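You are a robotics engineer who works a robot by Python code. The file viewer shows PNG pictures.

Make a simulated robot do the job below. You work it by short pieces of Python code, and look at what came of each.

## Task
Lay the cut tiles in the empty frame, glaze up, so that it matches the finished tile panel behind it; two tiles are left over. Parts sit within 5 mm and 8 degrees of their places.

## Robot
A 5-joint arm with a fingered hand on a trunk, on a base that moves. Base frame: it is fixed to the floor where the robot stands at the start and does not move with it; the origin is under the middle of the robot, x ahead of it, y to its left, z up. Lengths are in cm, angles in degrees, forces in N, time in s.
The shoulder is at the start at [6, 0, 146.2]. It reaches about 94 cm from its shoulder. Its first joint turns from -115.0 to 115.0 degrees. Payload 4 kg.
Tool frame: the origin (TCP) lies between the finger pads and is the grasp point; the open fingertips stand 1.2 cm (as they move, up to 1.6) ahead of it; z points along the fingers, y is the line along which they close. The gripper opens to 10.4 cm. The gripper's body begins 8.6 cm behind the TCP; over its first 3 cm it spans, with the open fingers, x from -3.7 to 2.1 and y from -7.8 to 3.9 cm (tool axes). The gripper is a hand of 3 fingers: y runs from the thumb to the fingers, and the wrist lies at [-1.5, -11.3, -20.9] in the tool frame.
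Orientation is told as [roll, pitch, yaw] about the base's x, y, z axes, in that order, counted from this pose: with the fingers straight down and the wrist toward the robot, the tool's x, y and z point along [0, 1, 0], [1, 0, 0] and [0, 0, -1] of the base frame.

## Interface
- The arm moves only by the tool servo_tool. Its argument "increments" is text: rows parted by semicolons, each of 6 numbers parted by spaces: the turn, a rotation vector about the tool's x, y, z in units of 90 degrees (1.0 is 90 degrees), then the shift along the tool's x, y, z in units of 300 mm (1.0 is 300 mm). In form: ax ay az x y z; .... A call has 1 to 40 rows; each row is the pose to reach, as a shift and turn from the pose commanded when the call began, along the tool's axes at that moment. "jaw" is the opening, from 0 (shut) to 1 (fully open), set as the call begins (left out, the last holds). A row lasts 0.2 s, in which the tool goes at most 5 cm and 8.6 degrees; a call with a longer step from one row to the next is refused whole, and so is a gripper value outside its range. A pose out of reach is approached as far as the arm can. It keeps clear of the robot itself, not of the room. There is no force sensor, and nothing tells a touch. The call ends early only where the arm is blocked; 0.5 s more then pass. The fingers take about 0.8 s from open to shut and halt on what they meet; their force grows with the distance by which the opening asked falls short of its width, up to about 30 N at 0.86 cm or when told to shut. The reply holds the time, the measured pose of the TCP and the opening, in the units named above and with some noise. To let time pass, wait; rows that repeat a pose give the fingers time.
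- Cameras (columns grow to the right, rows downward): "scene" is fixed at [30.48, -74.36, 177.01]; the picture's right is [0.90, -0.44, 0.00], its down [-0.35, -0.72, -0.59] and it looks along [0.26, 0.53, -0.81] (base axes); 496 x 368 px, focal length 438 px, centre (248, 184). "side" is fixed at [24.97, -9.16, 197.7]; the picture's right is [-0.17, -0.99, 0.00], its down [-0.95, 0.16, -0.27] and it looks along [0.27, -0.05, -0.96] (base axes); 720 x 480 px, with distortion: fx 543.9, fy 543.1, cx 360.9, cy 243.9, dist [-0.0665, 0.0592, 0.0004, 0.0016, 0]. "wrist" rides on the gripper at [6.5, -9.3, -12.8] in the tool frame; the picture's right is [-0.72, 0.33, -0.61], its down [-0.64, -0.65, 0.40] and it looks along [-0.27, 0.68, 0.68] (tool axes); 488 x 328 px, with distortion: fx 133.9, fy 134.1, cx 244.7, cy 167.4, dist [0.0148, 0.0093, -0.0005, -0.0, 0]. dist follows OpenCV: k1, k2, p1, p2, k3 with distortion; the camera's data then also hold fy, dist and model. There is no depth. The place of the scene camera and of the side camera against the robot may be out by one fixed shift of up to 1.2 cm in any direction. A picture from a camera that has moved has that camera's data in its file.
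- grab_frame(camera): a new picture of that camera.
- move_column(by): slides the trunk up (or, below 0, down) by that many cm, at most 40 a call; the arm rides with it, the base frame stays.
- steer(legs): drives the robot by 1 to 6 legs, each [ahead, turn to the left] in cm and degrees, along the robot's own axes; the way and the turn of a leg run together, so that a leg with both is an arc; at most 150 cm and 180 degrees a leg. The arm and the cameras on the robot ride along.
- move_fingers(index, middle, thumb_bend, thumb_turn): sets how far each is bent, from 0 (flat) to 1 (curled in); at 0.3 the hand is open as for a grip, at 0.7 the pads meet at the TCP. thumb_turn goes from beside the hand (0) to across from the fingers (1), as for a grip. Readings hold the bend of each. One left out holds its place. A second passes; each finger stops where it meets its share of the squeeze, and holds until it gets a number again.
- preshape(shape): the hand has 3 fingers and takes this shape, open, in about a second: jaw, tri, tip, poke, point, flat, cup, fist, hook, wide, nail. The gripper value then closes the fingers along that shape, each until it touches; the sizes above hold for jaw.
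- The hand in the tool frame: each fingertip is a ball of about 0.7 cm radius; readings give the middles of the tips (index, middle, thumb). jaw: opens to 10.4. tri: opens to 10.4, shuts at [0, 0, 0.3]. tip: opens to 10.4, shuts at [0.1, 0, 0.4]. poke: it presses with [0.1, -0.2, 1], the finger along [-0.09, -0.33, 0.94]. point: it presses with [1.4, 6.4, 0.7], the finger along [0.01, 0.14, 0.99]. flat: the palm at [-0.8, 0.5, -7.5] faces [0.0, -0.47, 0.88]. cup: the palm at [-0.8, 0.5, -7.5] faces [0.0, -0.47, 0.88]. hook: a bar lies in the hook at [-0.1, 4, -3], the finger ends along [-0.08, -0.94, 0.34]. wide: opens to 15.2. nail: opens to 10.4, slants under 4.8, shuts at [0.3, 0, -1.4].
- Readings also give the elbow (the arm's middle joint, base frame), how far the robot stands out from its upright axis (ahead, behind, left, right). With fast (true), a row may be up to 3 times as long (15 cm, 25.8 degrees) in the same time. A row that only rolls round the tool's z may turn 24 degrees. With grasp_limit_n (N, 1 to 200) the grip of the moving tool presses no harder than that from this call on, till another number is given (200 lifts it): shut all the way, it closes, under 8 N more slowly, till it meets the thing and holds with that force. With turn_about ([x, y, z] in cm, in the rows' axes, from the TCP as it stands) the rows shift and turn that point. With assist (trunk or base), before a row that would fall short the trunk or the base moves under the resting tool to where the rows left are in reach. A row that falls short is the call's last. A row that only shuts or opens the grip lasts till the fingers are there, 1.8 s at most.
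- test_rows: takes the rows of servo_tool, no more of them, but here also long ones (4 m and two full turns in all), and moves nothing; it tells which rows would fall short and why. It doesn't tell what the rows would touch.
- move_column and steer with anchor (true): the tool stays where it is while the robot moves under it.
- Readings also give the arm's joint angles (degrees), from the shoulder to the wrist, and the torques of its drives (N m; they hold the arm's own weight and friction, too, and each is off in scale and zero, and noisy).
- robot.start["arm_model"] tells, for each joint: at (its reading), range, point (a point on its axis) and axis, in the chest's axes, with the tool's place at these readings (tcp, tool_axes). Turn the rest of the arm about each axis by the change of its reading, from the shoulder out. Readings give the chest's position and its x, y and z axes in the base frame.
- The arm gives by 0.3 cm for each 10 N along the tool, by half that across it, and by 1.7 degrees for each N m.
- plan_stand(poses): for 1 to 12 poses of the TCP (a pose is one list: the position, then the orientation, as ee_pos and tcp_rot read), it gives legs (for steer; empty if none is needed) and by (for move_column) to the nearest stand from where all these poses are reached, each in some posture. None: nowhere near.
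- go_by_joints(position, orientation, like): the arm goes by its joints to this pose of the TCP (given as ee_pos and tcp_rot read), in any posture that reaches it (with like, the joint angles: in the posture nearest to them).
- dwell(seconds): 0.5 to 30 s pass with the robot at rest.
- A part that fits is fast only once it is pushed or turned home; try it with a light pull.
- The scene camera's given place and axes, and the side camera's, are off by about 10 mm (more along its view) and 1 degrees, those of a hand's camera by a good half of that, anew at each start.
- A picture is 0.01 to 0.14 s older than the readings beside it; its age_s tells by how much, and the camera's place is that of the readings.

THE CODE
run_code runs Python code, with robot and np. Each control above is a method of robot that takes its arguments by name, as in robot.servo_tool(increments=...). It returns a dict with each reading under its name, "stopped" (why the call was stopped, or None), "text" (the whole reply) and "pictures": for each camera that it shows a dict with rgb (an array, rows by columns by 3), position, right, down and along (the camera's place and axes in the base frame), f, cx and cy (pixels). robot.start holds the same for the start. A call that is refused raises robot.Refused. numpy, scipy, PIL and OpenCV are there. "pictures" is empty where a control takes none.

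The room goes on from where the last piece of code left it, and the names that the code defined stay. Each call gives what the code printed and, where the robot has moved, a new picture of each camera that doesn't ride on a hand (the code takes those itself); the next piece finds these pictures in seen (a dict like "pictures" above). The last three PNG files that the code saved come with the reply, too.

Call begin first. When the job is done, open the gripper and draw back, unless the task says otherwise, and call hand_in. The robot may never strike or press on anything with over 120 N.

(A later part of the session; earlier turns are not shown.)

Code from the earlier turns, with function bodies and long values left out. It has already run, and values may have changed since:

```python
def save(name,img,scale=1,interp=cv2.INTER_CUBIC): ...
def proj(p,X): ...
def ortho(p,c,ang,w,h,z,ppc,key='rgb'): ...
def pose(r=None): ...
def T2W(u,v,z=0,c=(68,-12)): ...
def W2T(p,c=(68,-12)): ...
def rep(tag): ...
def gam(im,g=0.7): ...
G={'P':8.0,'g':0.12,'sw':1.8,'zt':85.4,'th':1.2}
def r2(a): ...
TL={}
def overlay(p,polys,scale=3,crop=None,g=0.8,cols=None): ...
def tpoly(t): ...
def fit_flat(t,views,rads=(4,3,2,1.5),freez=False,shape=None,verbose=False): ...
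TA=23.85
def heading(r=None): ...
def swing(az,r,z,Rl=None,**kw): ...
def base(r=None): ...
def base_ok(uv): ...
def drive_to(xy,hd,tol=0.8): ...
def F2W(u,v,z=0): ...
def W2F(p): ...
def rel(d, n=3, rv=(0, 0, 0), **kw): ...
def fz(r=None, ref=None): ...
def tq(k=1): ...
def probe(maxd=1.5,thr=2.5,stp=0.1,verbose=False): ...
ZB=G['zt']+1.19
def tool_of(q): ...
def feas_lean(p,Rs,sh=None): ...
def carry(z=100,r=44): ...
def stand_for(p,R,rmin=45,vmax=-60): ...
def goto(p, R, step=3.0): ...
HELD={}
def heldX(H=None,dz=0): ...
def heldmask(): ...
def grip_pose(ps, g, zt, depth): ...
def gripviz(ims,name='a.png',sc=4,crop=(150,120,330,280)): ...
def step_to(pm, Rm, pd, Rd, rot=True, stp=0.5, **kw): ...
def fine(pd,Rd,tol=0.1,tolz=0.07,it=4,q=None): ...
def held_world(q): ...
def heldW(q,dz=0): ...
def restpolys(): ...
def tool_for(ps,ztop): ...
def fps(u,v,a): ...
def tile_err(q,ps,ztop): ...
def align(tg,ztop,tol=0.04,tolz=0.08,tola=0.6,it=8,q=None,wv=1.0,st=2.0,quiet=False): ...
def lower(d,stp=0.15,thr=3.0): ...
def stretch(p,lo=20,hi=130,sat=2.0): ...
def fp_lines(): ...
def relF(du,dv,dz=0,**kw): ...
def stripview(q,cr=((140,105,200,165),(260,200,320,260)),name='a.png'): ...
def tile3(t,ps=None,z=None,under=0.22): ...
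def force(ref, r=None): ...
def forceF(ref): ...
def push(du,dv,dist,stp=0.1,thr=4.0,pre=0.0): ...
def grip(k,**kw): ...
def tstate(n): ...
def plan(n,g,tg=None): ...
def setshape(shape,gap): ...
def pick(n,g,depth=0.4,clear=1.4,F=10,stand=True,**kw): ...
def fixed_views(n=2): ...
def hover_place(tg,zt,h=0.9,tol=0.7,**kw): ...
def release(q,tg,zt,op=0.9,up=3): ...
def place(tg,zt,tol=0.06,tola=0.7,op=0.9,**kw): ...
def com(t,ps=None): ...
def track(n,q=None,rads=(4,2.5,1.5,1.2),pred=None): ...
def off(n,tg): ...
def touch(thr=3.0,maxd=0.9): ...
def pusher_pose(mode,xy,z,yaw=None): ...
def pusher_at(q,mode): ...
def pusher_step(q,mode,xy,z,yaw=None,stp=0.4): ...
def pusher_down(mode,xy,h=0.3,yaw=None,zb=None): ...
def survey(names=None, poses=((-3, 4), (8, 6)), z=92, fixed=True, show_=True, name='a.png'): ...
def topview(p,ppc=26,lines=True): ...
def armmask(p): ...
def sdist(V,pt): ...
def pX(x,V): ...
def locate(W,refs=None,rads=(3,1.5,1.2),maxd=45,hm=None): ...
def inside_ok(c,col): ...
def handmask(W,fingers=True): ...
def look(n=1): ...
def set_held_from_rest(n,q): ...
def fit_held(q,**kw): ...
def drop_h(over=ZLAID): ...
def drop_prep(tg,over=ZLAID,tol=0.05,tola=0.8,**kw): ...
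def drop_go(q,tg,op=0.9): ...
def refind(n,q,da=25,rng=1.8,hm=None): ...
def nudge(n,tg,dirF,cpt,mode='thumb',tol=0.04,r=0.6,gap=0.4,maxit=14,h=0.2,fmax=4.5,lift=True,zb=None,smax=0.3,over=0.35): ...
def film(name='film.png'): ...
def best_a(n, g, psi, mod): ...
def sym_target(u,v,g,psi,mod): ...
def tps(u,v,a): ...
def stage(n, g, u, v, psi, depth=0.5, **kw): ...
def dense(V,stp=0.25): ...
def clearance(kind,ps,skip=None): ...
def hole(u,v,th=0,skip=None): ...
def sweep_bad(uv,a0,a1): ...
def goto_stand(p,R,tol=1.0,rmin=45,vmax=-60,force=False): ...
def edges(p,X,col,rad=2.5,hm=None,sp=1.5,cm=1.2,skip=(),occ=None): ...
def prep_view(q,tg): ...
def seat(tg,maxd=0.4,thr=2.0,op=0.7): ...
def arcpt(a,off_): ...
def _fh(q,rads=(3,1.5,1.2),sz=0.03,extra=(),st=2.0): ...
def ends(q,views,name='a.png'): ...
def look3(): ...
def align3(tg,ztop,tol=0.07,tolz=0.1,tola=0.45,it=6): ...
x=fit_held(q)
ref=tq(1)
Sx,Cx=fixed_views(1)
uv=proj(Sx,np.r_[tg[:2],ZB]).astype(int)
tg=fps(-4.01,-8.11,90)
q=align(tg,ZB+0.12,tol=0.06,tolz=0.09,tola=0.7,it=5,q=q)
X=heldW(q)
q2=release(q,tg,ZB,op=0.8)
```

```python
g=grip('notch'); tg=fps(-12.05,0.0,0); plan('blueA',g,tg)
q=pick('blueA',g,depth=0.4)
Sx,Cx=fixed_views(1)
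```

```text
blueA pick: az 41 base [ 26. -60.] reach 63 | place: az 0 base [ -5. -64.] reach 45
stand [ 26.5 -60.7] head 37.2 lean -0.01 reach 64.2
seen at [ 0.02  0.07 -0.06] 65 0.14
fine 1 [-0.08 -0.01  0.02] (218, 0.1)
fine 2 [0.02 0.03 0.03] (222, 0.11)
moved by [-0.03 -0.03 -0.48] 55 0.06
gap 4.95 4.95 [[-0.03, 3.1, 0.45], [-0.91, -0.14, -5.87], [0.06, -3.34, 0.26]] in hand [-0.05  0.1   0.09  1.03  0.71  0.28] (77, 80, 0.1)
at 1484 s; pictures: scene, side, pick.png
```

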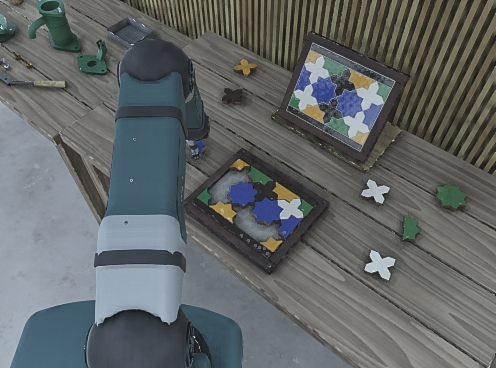

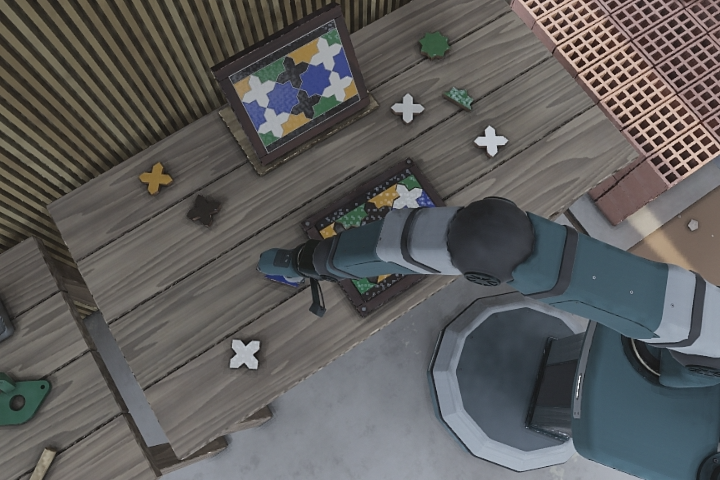

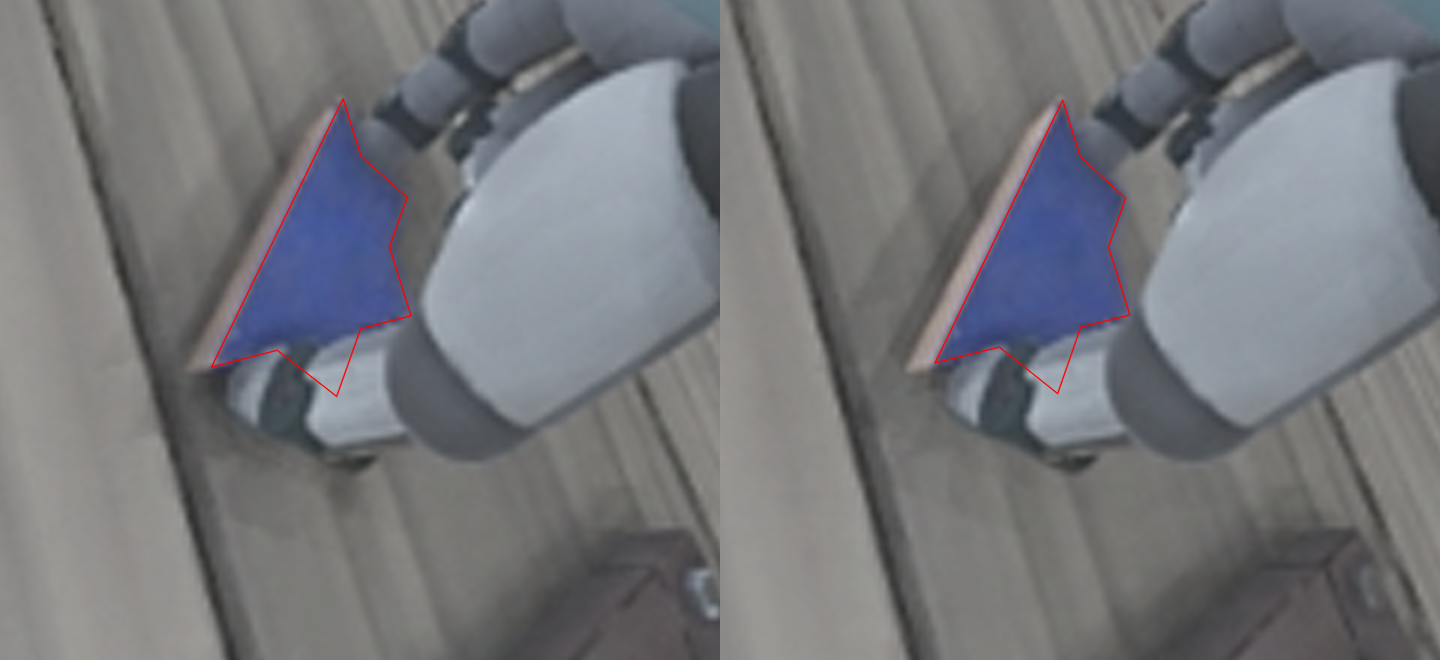

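```python
tg=fps(-12.07,-0.02,0)
q=hover_place(tg,ZB,h=1.0)
q=align(tg,ZB+1.7,tol=0.08,tolz=0.12,tola=0.7,it=4,q=q); ref=tq(1)
q=align(tg,ZB+0.8,tol=0.08,tolz=0.12,tola=0.7,it=3,q=q); print(forceF(ref).round(1))
prep_view(q,tg); print({k:round(c,2) for k,c in clearance('half',tg).items()})
```

```text
stand [ -5.5 -63.9] head 2.5 lean -0.06 reach 45.5
in hand [-0.04  0.12  0.01  1.32  0.25 -2.03] (82, 85, 0.11)
  al 0 [-0.31  0.03  0.77] 2.3 [-0.3  0.1] (433, 0.17) (82, 85, 0.1)
  al 1 [ 0.1  -0.02 -0.04] -0.52 [ 1.4 -0.8] (469, 0.16) (78, 81, 0.09)
  al 2 [0.05 0.06 0.02] -0.09 [ 1.  -0.5] (476, 0.18) (78, 81, 0.1)
  al 0 [0.05 0.06 0.92] -0.08 [ 1.  -0.5] (476, 0.18) (78, 81, 0.11)
  al 1 [-0.1   0.06  0.  ] -0.84 [ 0.8 -0.3] (500, 0.16) (76, 78, 0.12)
  al 2 [-0.04 -0.02 -0.05] -0.34 [ 0.4 -0.7] (487, 0.16) (74, 77, 0.12)
[ 0.   0.6 -0.4]
{'qoA': 0.41, 'qgB': 0.48, 'stB': 0.24, 's2': 4.32}
at 1503 s; pictures: scene, side, a.png
```

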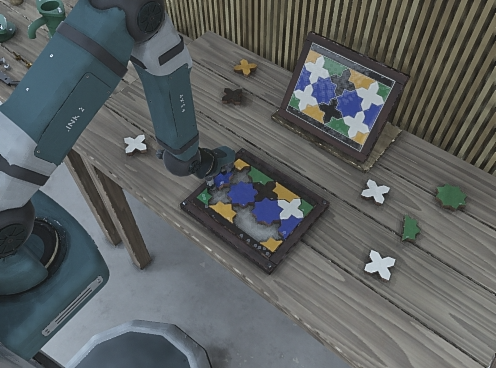

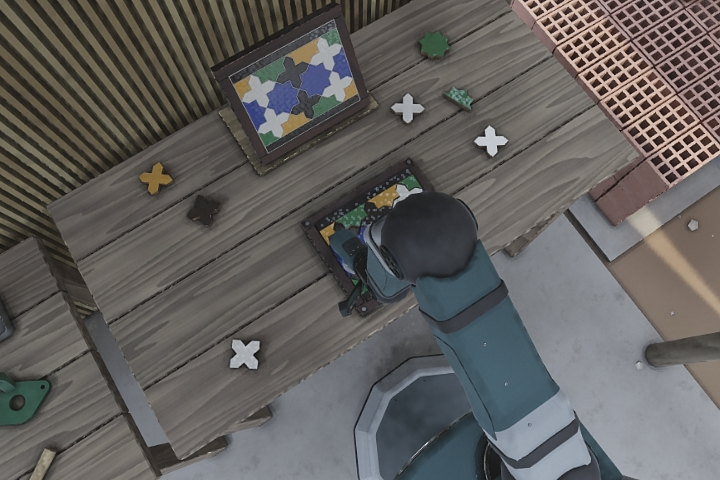

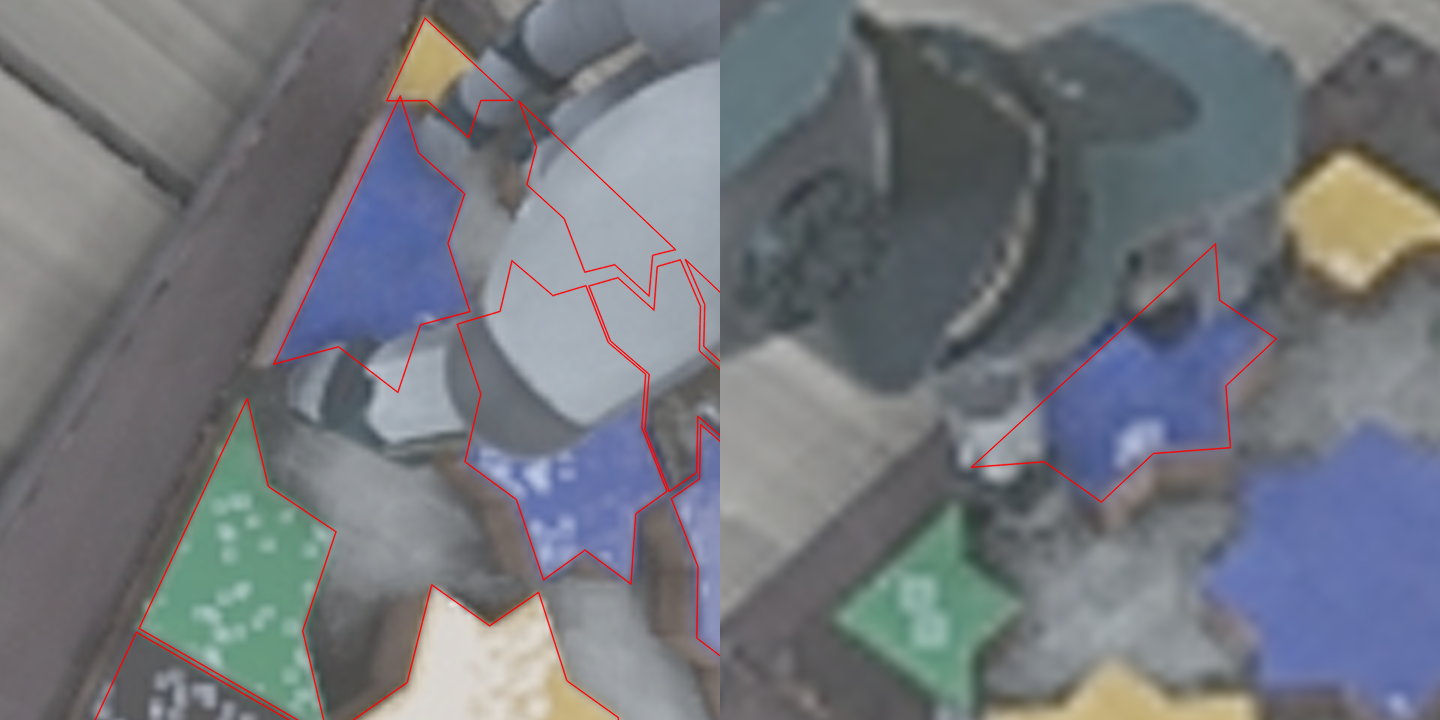

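```python
q=align(tg,ZB+0.4,tol=0.08,tolz=0.12,tola=0.7,it=2,q=q); print(forceF(ref).round(1))
q=align(tg,ZB+0.12,tol=0.06,tolz=0.09,tola=0.7,it=5,q=q); print(forceF(ref).round(1))
X=heldW(q); q2=release(q,tg,ZB,op=0.7)
gripviz([(q,[X]),(q2,[tpoly(TL['blueA'])])],name='place.png',crop=(170,140,310,280),sc=5.5); print(tstate('blueA'))
views=survey(names=['blueA','orB','qgB','qoA','grB','stB','stA'],poses=((-4,4),(3,0)))
```

```text
al 0 [-0.04 -0.02  0.35] -0.34 [ 0.4 -0.7] (487, 0.16) (74, 77, 0.12)
  al 1 [ 0.07 -0.    0.04] -0.38 [ 0.5 -0.6] (491, 0.18) (77, 79, 0.09)
[-0.2  0.9 -1.6]
  al 0 [ 0.07 -0.    0.32] -0.37 [ 0.5 -0.7] (491, 0.18) (77, 79, 0.1)
  al 1 [ 0.07  0.   -0.03] 0.09 [ 0.4 -0.9] (510, 0.18) (77, 79, 0.1)
  al 2 [-0.01 -0.06  0.01] 0.37 [ 0.6 -1.1] (513, 0.16) (76, 78, 0.09)
[ 0.1  1.1 -1.5]
after release moved [-0.09  0.05] -0.61 off target [-0.1  -0.02] -0.23 63 0.12
('blueA', array([ -8.67, -12.26]), np.float64(-0.2), array([-12.17,  -0.04]), np.float64(-0.2))
blueA [-12.18  -0.05] -0.0 changed [-0.02  0.    0.21] 288 0.09
orB [-4.07 -8.09] 89.5 changed [-0.   -0.06  0.34] 317 0.11
qgB [-12.02  -8.2 ] 0.2 changed [ 0.   -0.    0.21] 322 0.1
qoA [-12.05   8.09] -89.4 changed [-0.   -0.    0.25] 134 0.1
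grB [-4.14  8.28] -90.1 changed [0.   0.02 0.34] 167 0.1
stB [-4.    0.06] 0.5 changed [0.01 0.   0.05] 218 0.09
stA [ 3.98 -0.04] -45.1 changed [-0.02  0.02  0.06] 139 0.13
at 1510 s; pictures: scene, side, place.png, a.png
```

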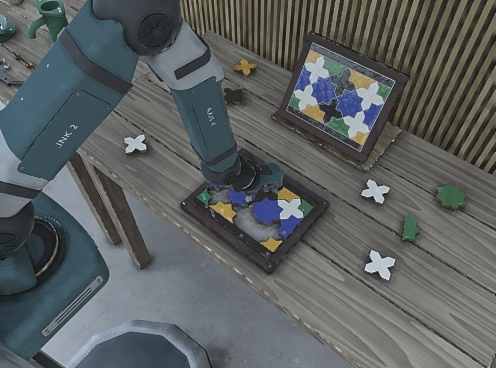

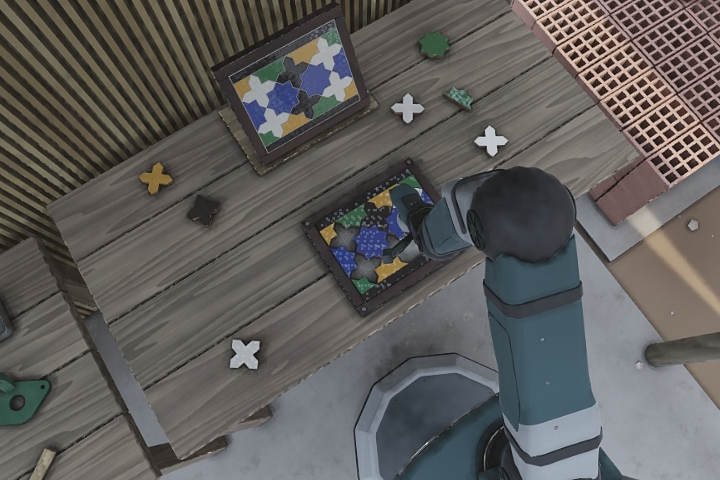

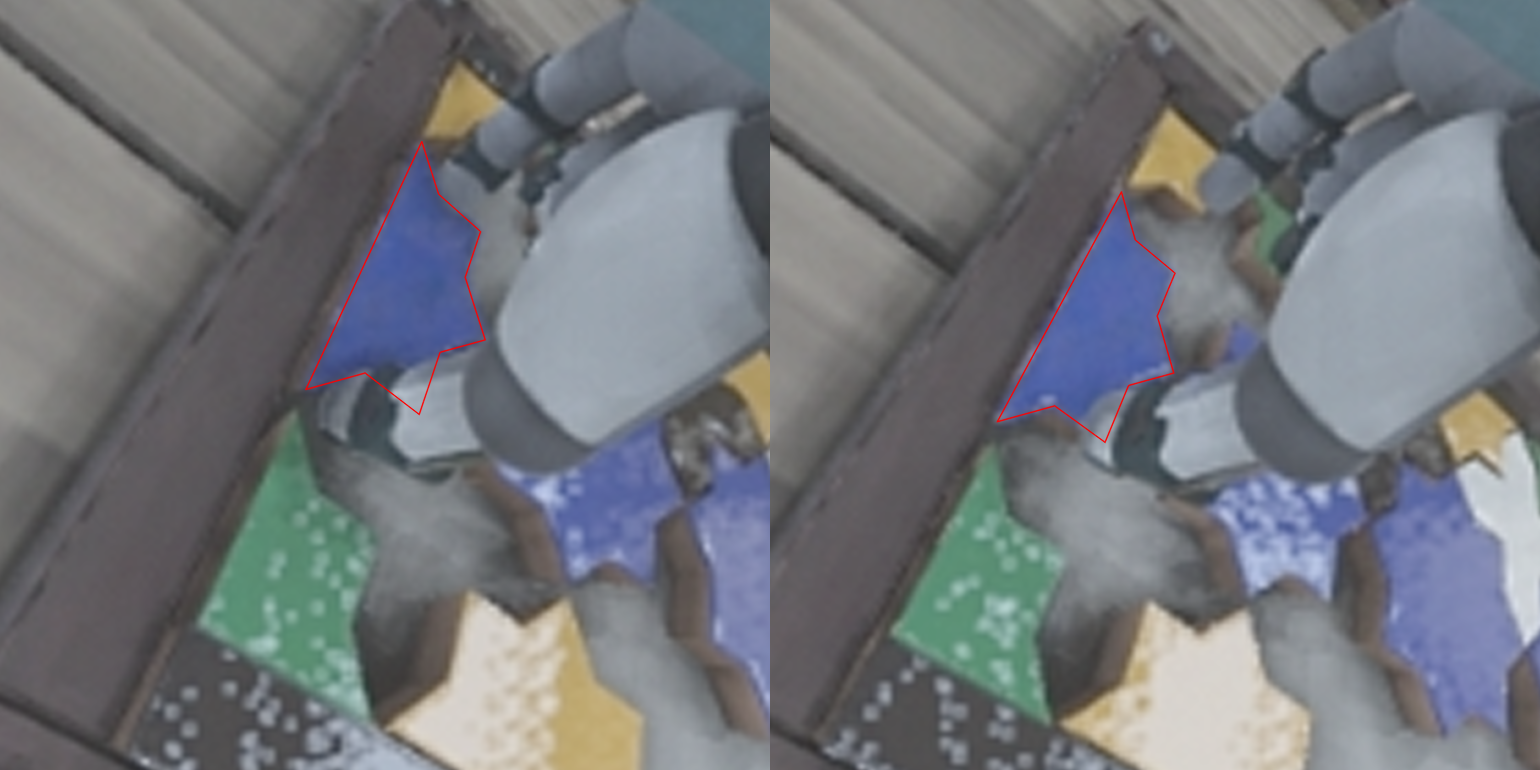

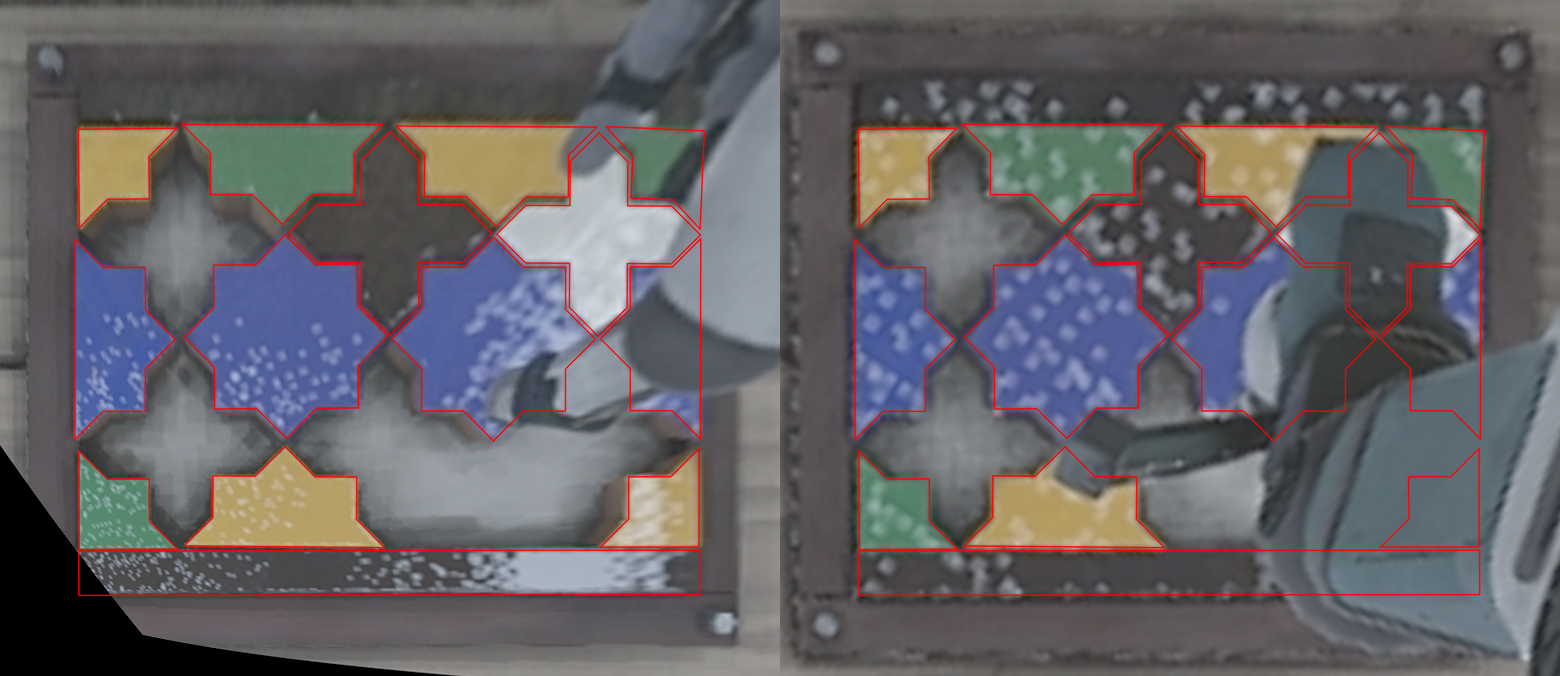

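```python
n='w1'; g=grip('cross'); g['a']=best_a(n,g,-36,90); th=90*round((-45+90-g['a'])/90); tg=hole(-8,4,th); plan(n,g,tg)
q=pick(n,g,depth=0.3)
```

```text
hole -8.08 4.11 0.1 {'blueA': 0.22, 'grB': 0.06, 'qoA': 0.06, 'stB': 0.18, 'k2': 0.27}
w1 pick: az -36 base [-64. -60.] reach 45 | place: az -45 base [-54. -60.] reach 65
stand [-64.4 -60.5] head -38.7 lean 0.13 reach 46.0
seen at [-0.1   0.    0.08] 60 0.12
fine 1 [-0.07 -0.06 -0.01] (172, 0.15)
fine 1 [-0.08  0.04 -0.03] (182, 0.16)
moved by [ 0.02 -0.13  0.21] 49 0.09
gap 3.08 3.09 [[0.04, 2.25, 0.4], [-0.93, -0.26, -5.79], [0.01, -2.57, 0.31]] in hand [ 0.03 -0.02 -0.01 -0.32  0.38 -0.43] (71, 76, 0.12)
at 1534 s; pictures: scene, side, pick.png
```

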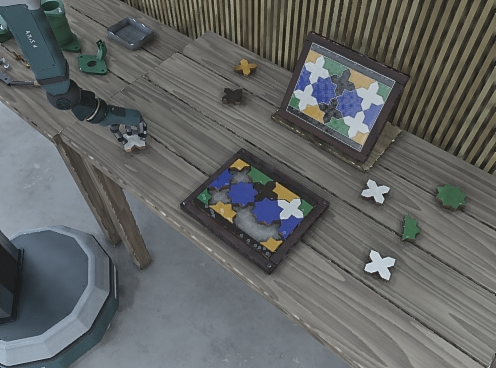

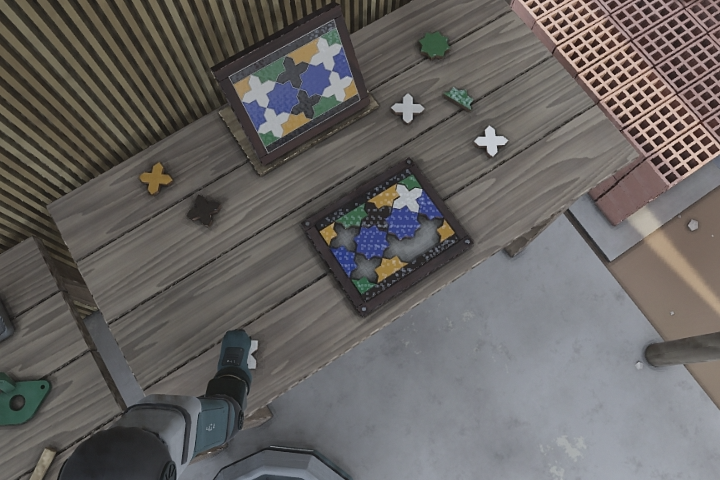

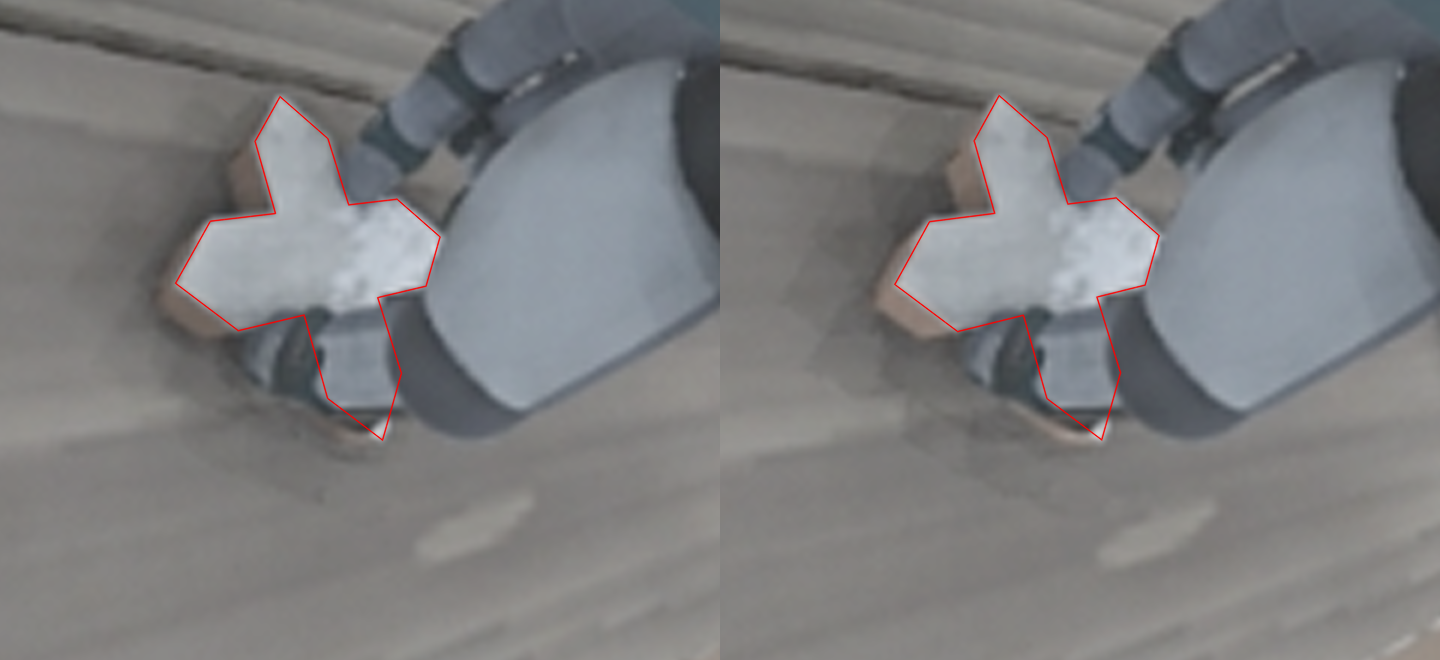

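```python
q=drop_prep(tg,tol=0.06); prep_view(q,tg)
```

```text
stand [-55.6 -60.1] head -43.9 lean -0.06 reach 66.9
move err [-0.06  0.22  0.44] [0.12 0.01 0.08]
in hand [-0.    0.05 -0.   -0.56  0.13 -0.25] (67, 76, 0.13)
  al 0 [-0.12  0.03  1.59] -0.19 [-0.3 -0.1] (415, 0.18) (67, 76, 0.14)
  al 1 [-0.1  -0.   -0.05] -0.33 [-0.1  0.3] (394, 0.18) (67, 76, 0.1)
  al 2 [0.   0.07 0.03] -0.29 [-0.   0.3] (388, 0.18) (64, 75, 0.12)
  al 0 [0.   0.07 0.43] -0.3 [-0.1  0.4] (388, 0.18) (64, 75, 0.12)
  al 1 [-0.01 -0.08 -0.07] -0.28 [0.1 0.5] (388, 0.18) (61, 74, 0.09)
  al 2 [ 0.08  0.02 -0.06] -0.3 [0.2 0.2] (405, 0.18) (67, 75, 0.08)
  al 3 [ 0.   -0.04 -0.03] -0.49 [-0.   0.6] (415, 0.17) (70, 75, 0.08)
force [ 0.5  0.3 -1.1]
at 1550 s; pictures: scene, side, a.png
```

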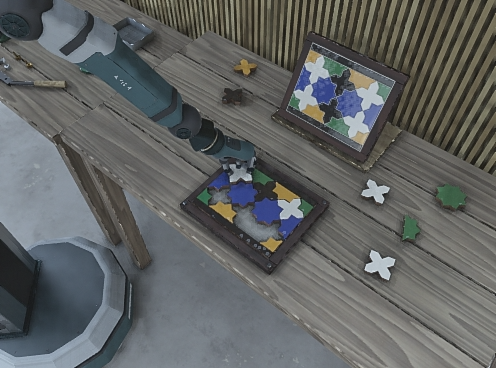

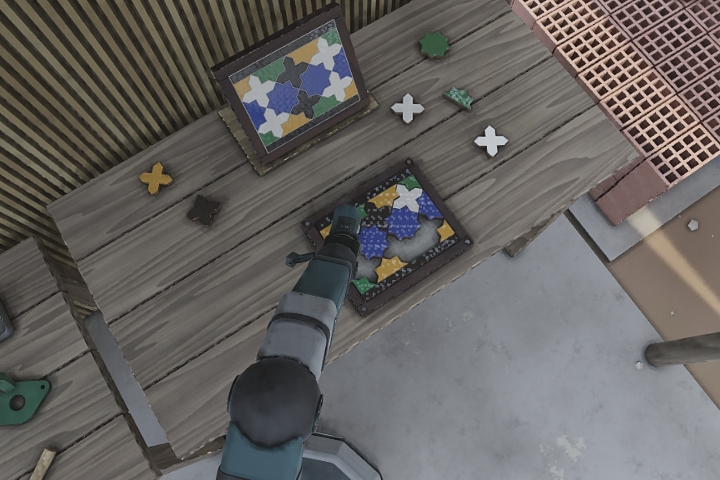

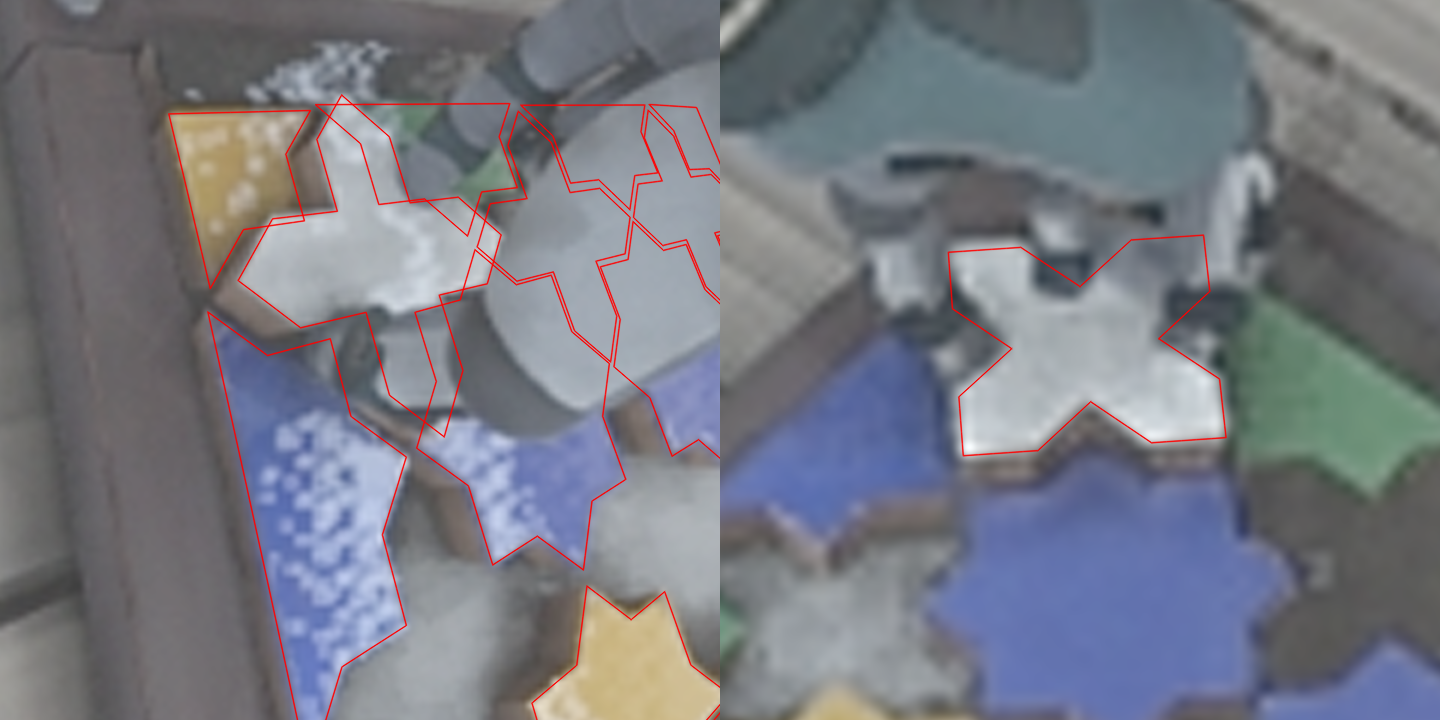

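```python
q=seat(tg)
```

```text
lower 0.3 [0.4, 1.3, 3.2]
before release [-0.04 -0.04  1.02] 1.26 [-1.   0.3] tcp z 87.92
seated: dz 0.02 off [0.08 0.02] 1.8 89 0.14
at 1556 s; pictures: scene, side, place.png
```

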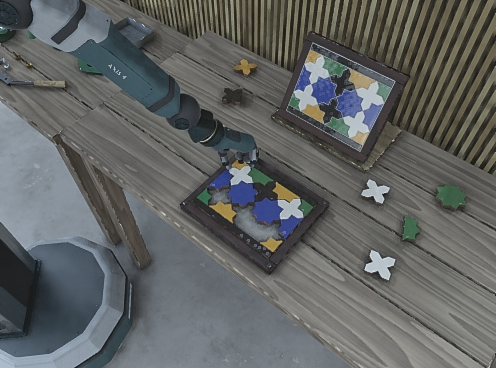

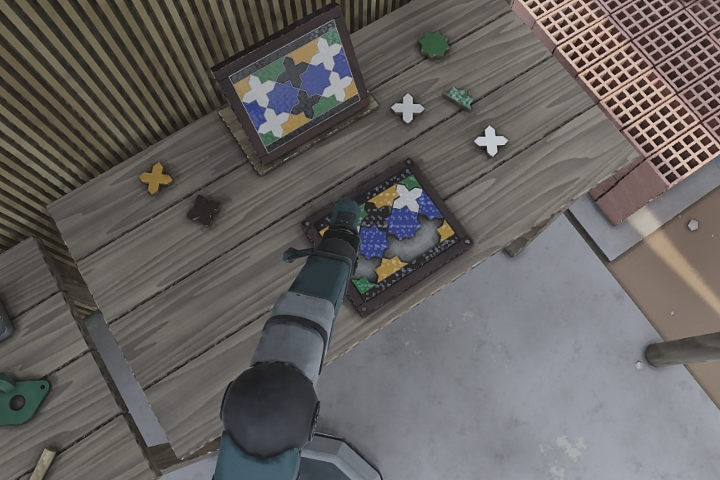

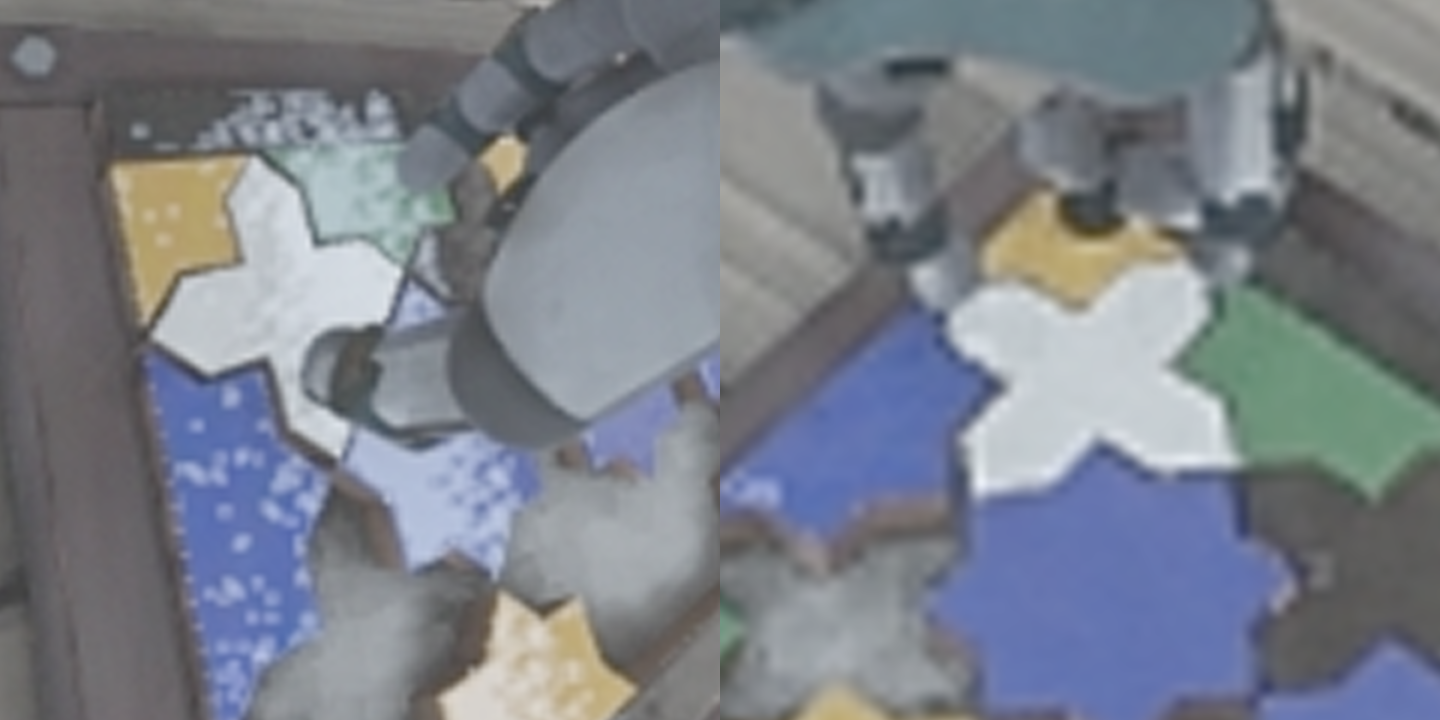

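```python
Sx,Cx=fixed_views(1)
o=fit_flat(TL['grA'],[(Sx,armmask(Sx)),(Cx,armmask(Cx))]); print(tstate('grA'),W2T(o[0][:2]),o[1:])
keep=TL['grA']['ps'].copy()
for ln in (-20,-25):
  for psi in (80,85,88):
    g=grip('notch',lean=ln); th=TA+psi-g['a']; c=T2W(-25,-22.3)[:2]-r2(th)@np.array(g['c']); t1=np.r_[c,th]
    print(ln,psi); plan('grA',g,t1)
    TL['grA']['ps']=t1
    for l2 in (29,33): plan('grA',grip('notch',lean=l2,a=-90),fps(3.97,-8.11,90))
    TL['grA']['ps']=keep.copy()
O=gam(ortho(Sx,T2W(-25,-22)[:2],TA,40,24,G['zt']-1.4,25),0.7); save('a.png',O)
```

```text
('grA', array([35.1 ,  5.52]), np.float64(22.4), array([31.62, 17.69]), np.float64(22.3)) [35.10378213  5.53696268] (74, np.float64(0.1013720751154735))
-20 80
grA pick: az -1 base [ 34. -60.] reach 58 | place: az 56 base [ 31. -60.] reach 60
grA pick: az -68 base [-109.  -60.] reach 82 | place: az -58 base [-52. -60.] reach 62
grA pick: az -65 base [-97. -60.] reach 70 | place: az -55 base [-45. -60.] reach 55
-20 85
grA pick: az -1 base [ 34. -60.] reach 58 | place: az 61 base [ 43. -60.] reach 70
grA pick: az -63 base [-91. -60.] reach 66 | place: az -58 base [-52. -60.] reach 62
grA pick: az -60 base [-83. -60.] reach 58 | place: az -55 base [-45. -60.] reach 55
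-20 88
grA pick: az -1 base [ 34. -60.] reach 58 | place: az 64 base [ 52. -60.] reach 78
grA pick: az -60 base [-83. -60.] reach 59 | place: az -58 base [-52. -60.] reach 62
grA pick: az -57 base [-76. -60.] reach 52 | place: az -55 base [-45. -60.] reach 55
-25 80
grA pick: az -6 base [ 28. -60.] reach 58 | place: az 52 base [ 21. -60.] reach 51
grA pick: az -68 base [-109.  -60.] reach 82 | place: az -58 base [-52. -60.] reach 62
grA pick: az -65 base [-97. -60.] reach 70 | place: az -55 base [-45. -60.] reach 55
-25 85
grA pick: az -6 base [ 28. -60.] reach 58 | place: az 57 base [ 30. -60.] reach 58
grA pick: az -63 base [-91. -60.] reach 66 | place: az -58 base [-52. -60.] reach 62
grA pick: az -60 base [-83. -60.] reach 58 | place: az -55 base [-45. -60.] reach 55
-25 88
grA pick: az -6 base [ 28. -60.] reach 58 | place: az 60 base [ 37. -60.] reach 64
grA pick: az -60 base [-83. -60.] reach 59 | place: az -58 base [-52. -60.] reach 62
grA pick: az -57 base [-76. -60.] reach 52 | place: az -55 base [-45. -60.] reach 55
at 1556 s; pictures: a.png
```

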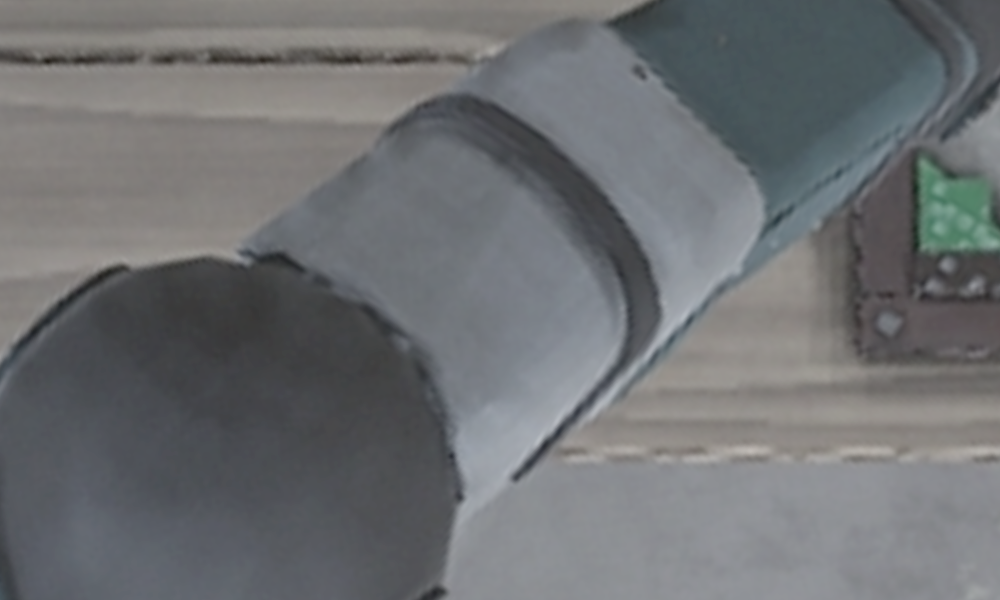

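```python
n='grA'; g=grip('notch',lean=-25); th=TA+87-g['a']; c=T2W(-25,-21.8)[:2]-r2(th)@np.array(g['c']); tg=np.r_[c,th]; plan(n,g,tg)
q=pick(n,g,depth=0.4); save('b.png',q['rgb'])
```

```text
grA pick: az -6 base [ 28. -60.] reach 58 | place: az 59 base [ 35. -60.] reach 63
stand [ 28.3 -59.8] head -8.7 lean 0.21 reach 60.3
seen at [-0.06  0.03 -0.23] 61 0.1
fine 1 [0.03 0.02 0.02] (334, 0.11)
fine 1 [ 0.04  0.03 -0.02] (319, 0.1)
moved by [-0.11  0.01 -0.1 ] 48 0.1
gap 4.93 4.93 [[0.03, 3.21, 0.44], [-0.92, -0.21, -5.94], [0.05, -3.28, 0.28]] in hand [-0.02  0.01  0.04  0.34 -0.34  0.36] (65, 77, 0.06)
at 1581 s; pictures: scene, side, pick.png, b.png
```

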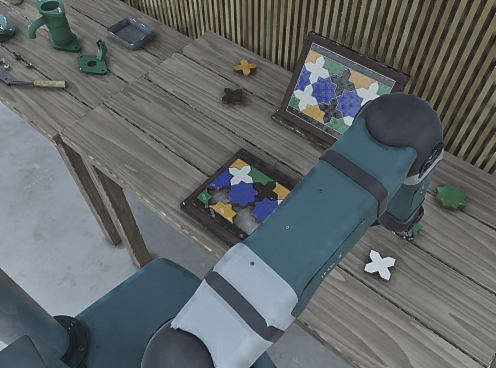

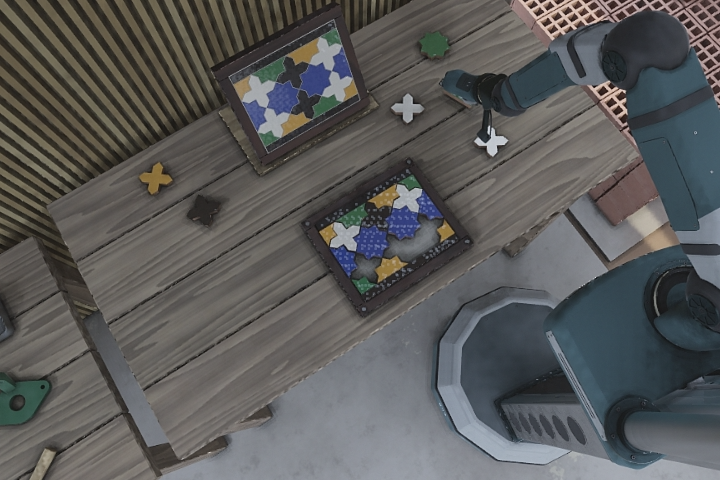

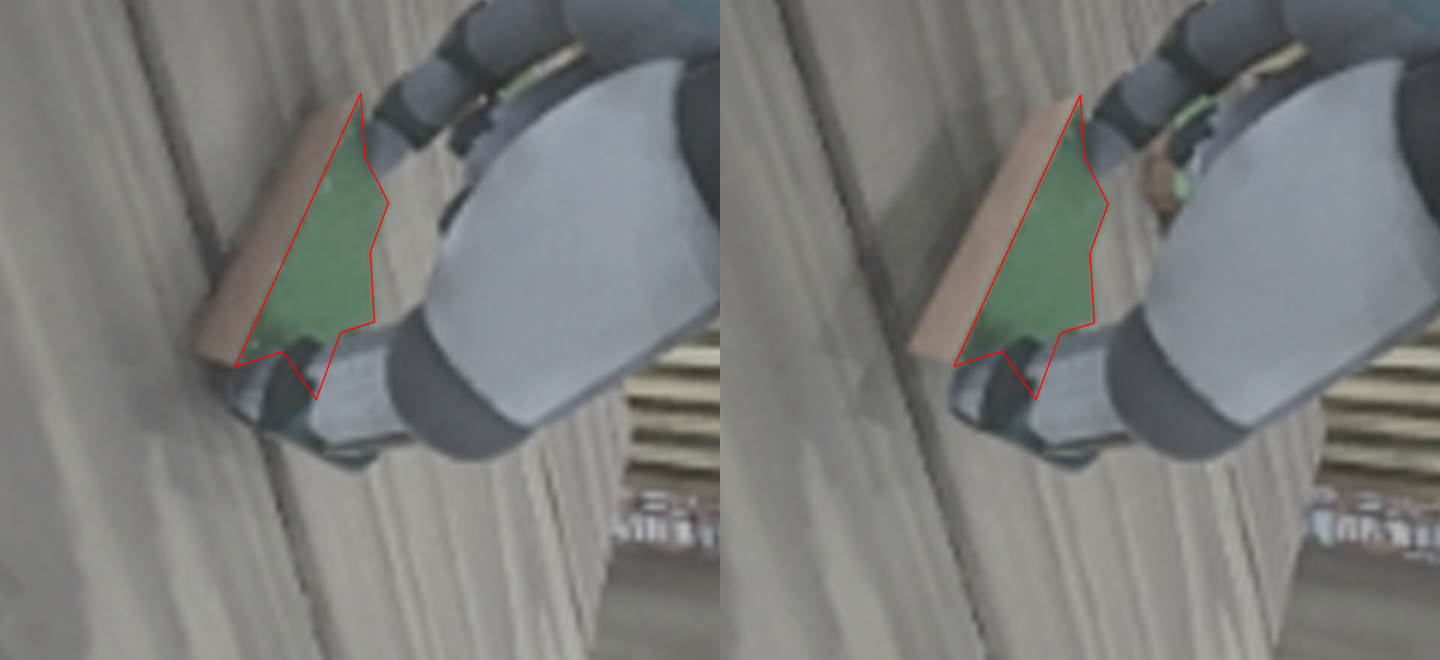

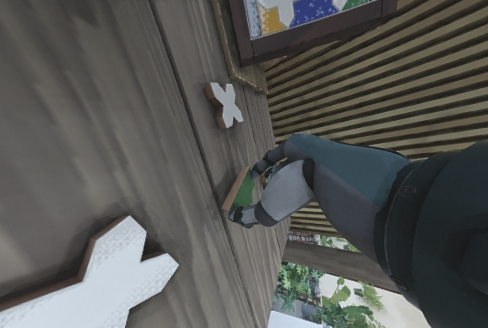

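```python
q=hover_place(tg,G['zt'],tol=2.0); print(q['nfit'],tile_err(q,tg,G['zt']),tool_of(q)[0]-pose()[0])
save('b.png',overlay(q,[heldW(q)]+restpolys(),2.5,(0,0,488,328),0.8))
```

```text
stay 0.68 49.3
move err [-0.08  0.06 -0.48] [ 0.    0.09 -0.06]
in hand [-0.04 -0.04  0.    0.43 -1.7  -0.01] (67, 76, 0.06)
(0, 9.0) (array([0.0422427 , 0.12326667, 2.1242794 ]), np.float64(0.36687415838201787), array([-0.31429696, -0.82722915])) [-0.0286428   0.07835619  0.04529818]
at 1588 s; pictures: scene, side, b.png
```

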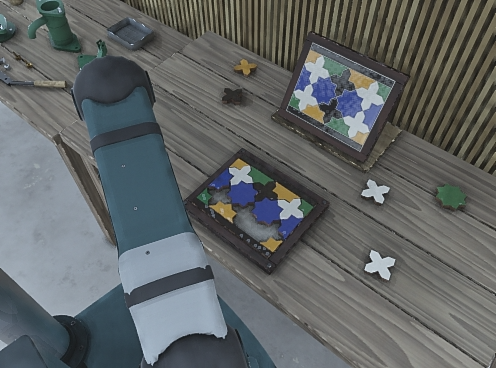

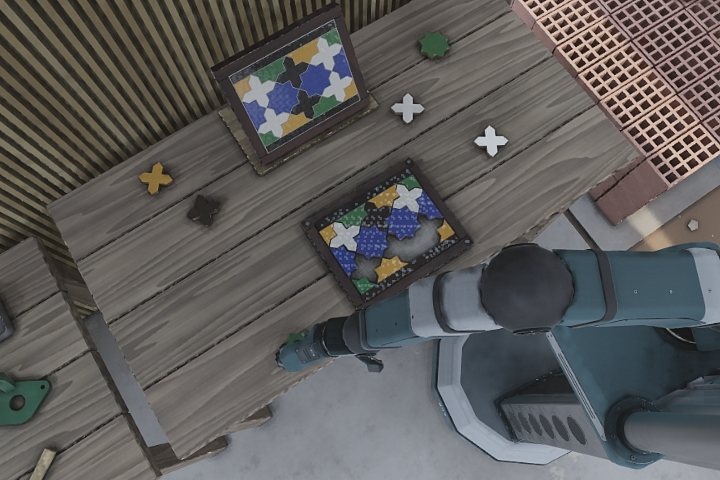

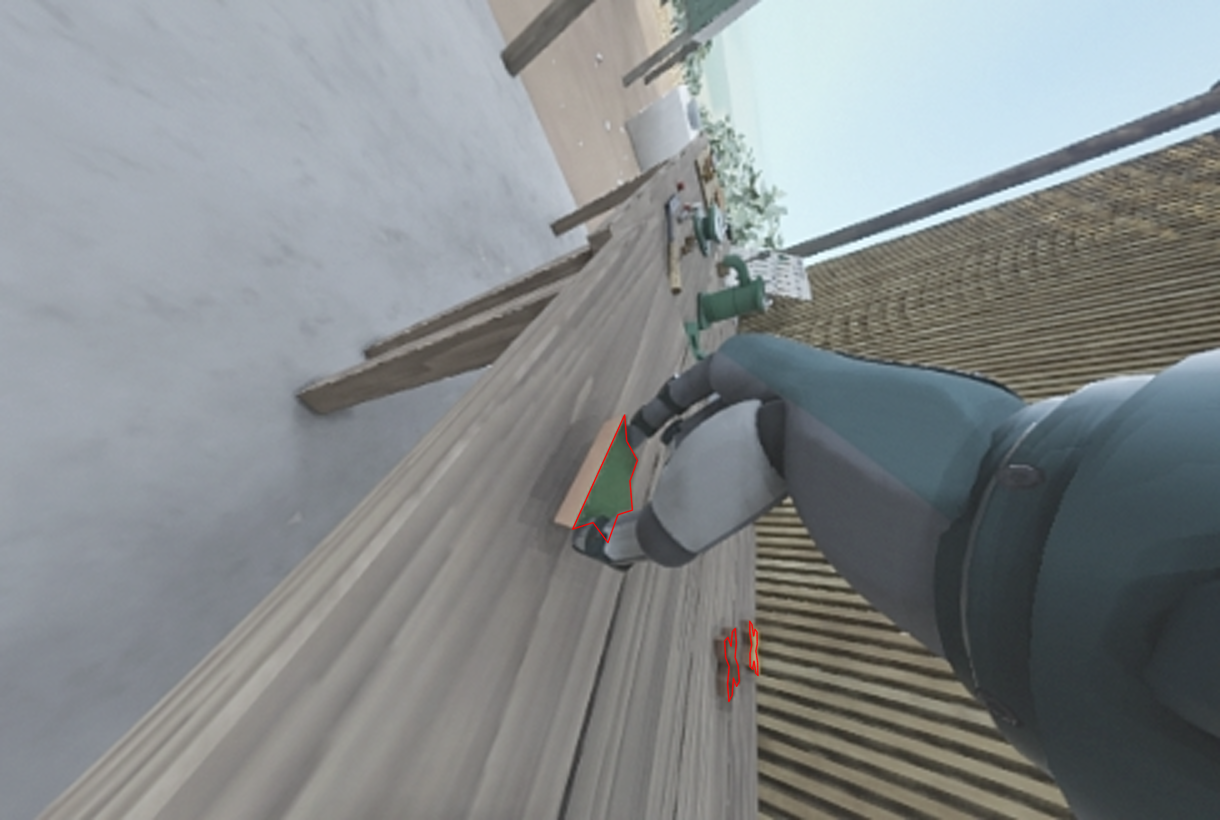

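```python
q=align(tg,G['zt']+0.55,tol=0.5,tolz=0.15,tola=5,it=2,q=q)
lower(0.8,stp=0.1,thr=1.8); q=look(); fit_held(q); print(tile_err(q,tg,G['zt']),HELD['x'].round(2))
```

```text
al 0 [0.03 0.12 1.57] 0.28 [-0.4 -0.8] (0, 9.0) (68, 77, 0.08)
  al 1 [ 0.13 -0.09  0.04] 0.37 [-0.3 -0.4] (0, 9.0) (65, 77, 0.12)
  lower 0.8 [-0.1, -0.7, -0.2, -0.7, -0.6, 1.2, 0.6, 2.4]
(array([-0.10690854,  0.00262075,  0.0402111 ]), np.float64(0.718840851160536), array([-0.41055279,  0.46618793])) [-0.1   0.05  0.    0.63 -0.53 -0.46]
at 1593 s; pictures: scene, side
```

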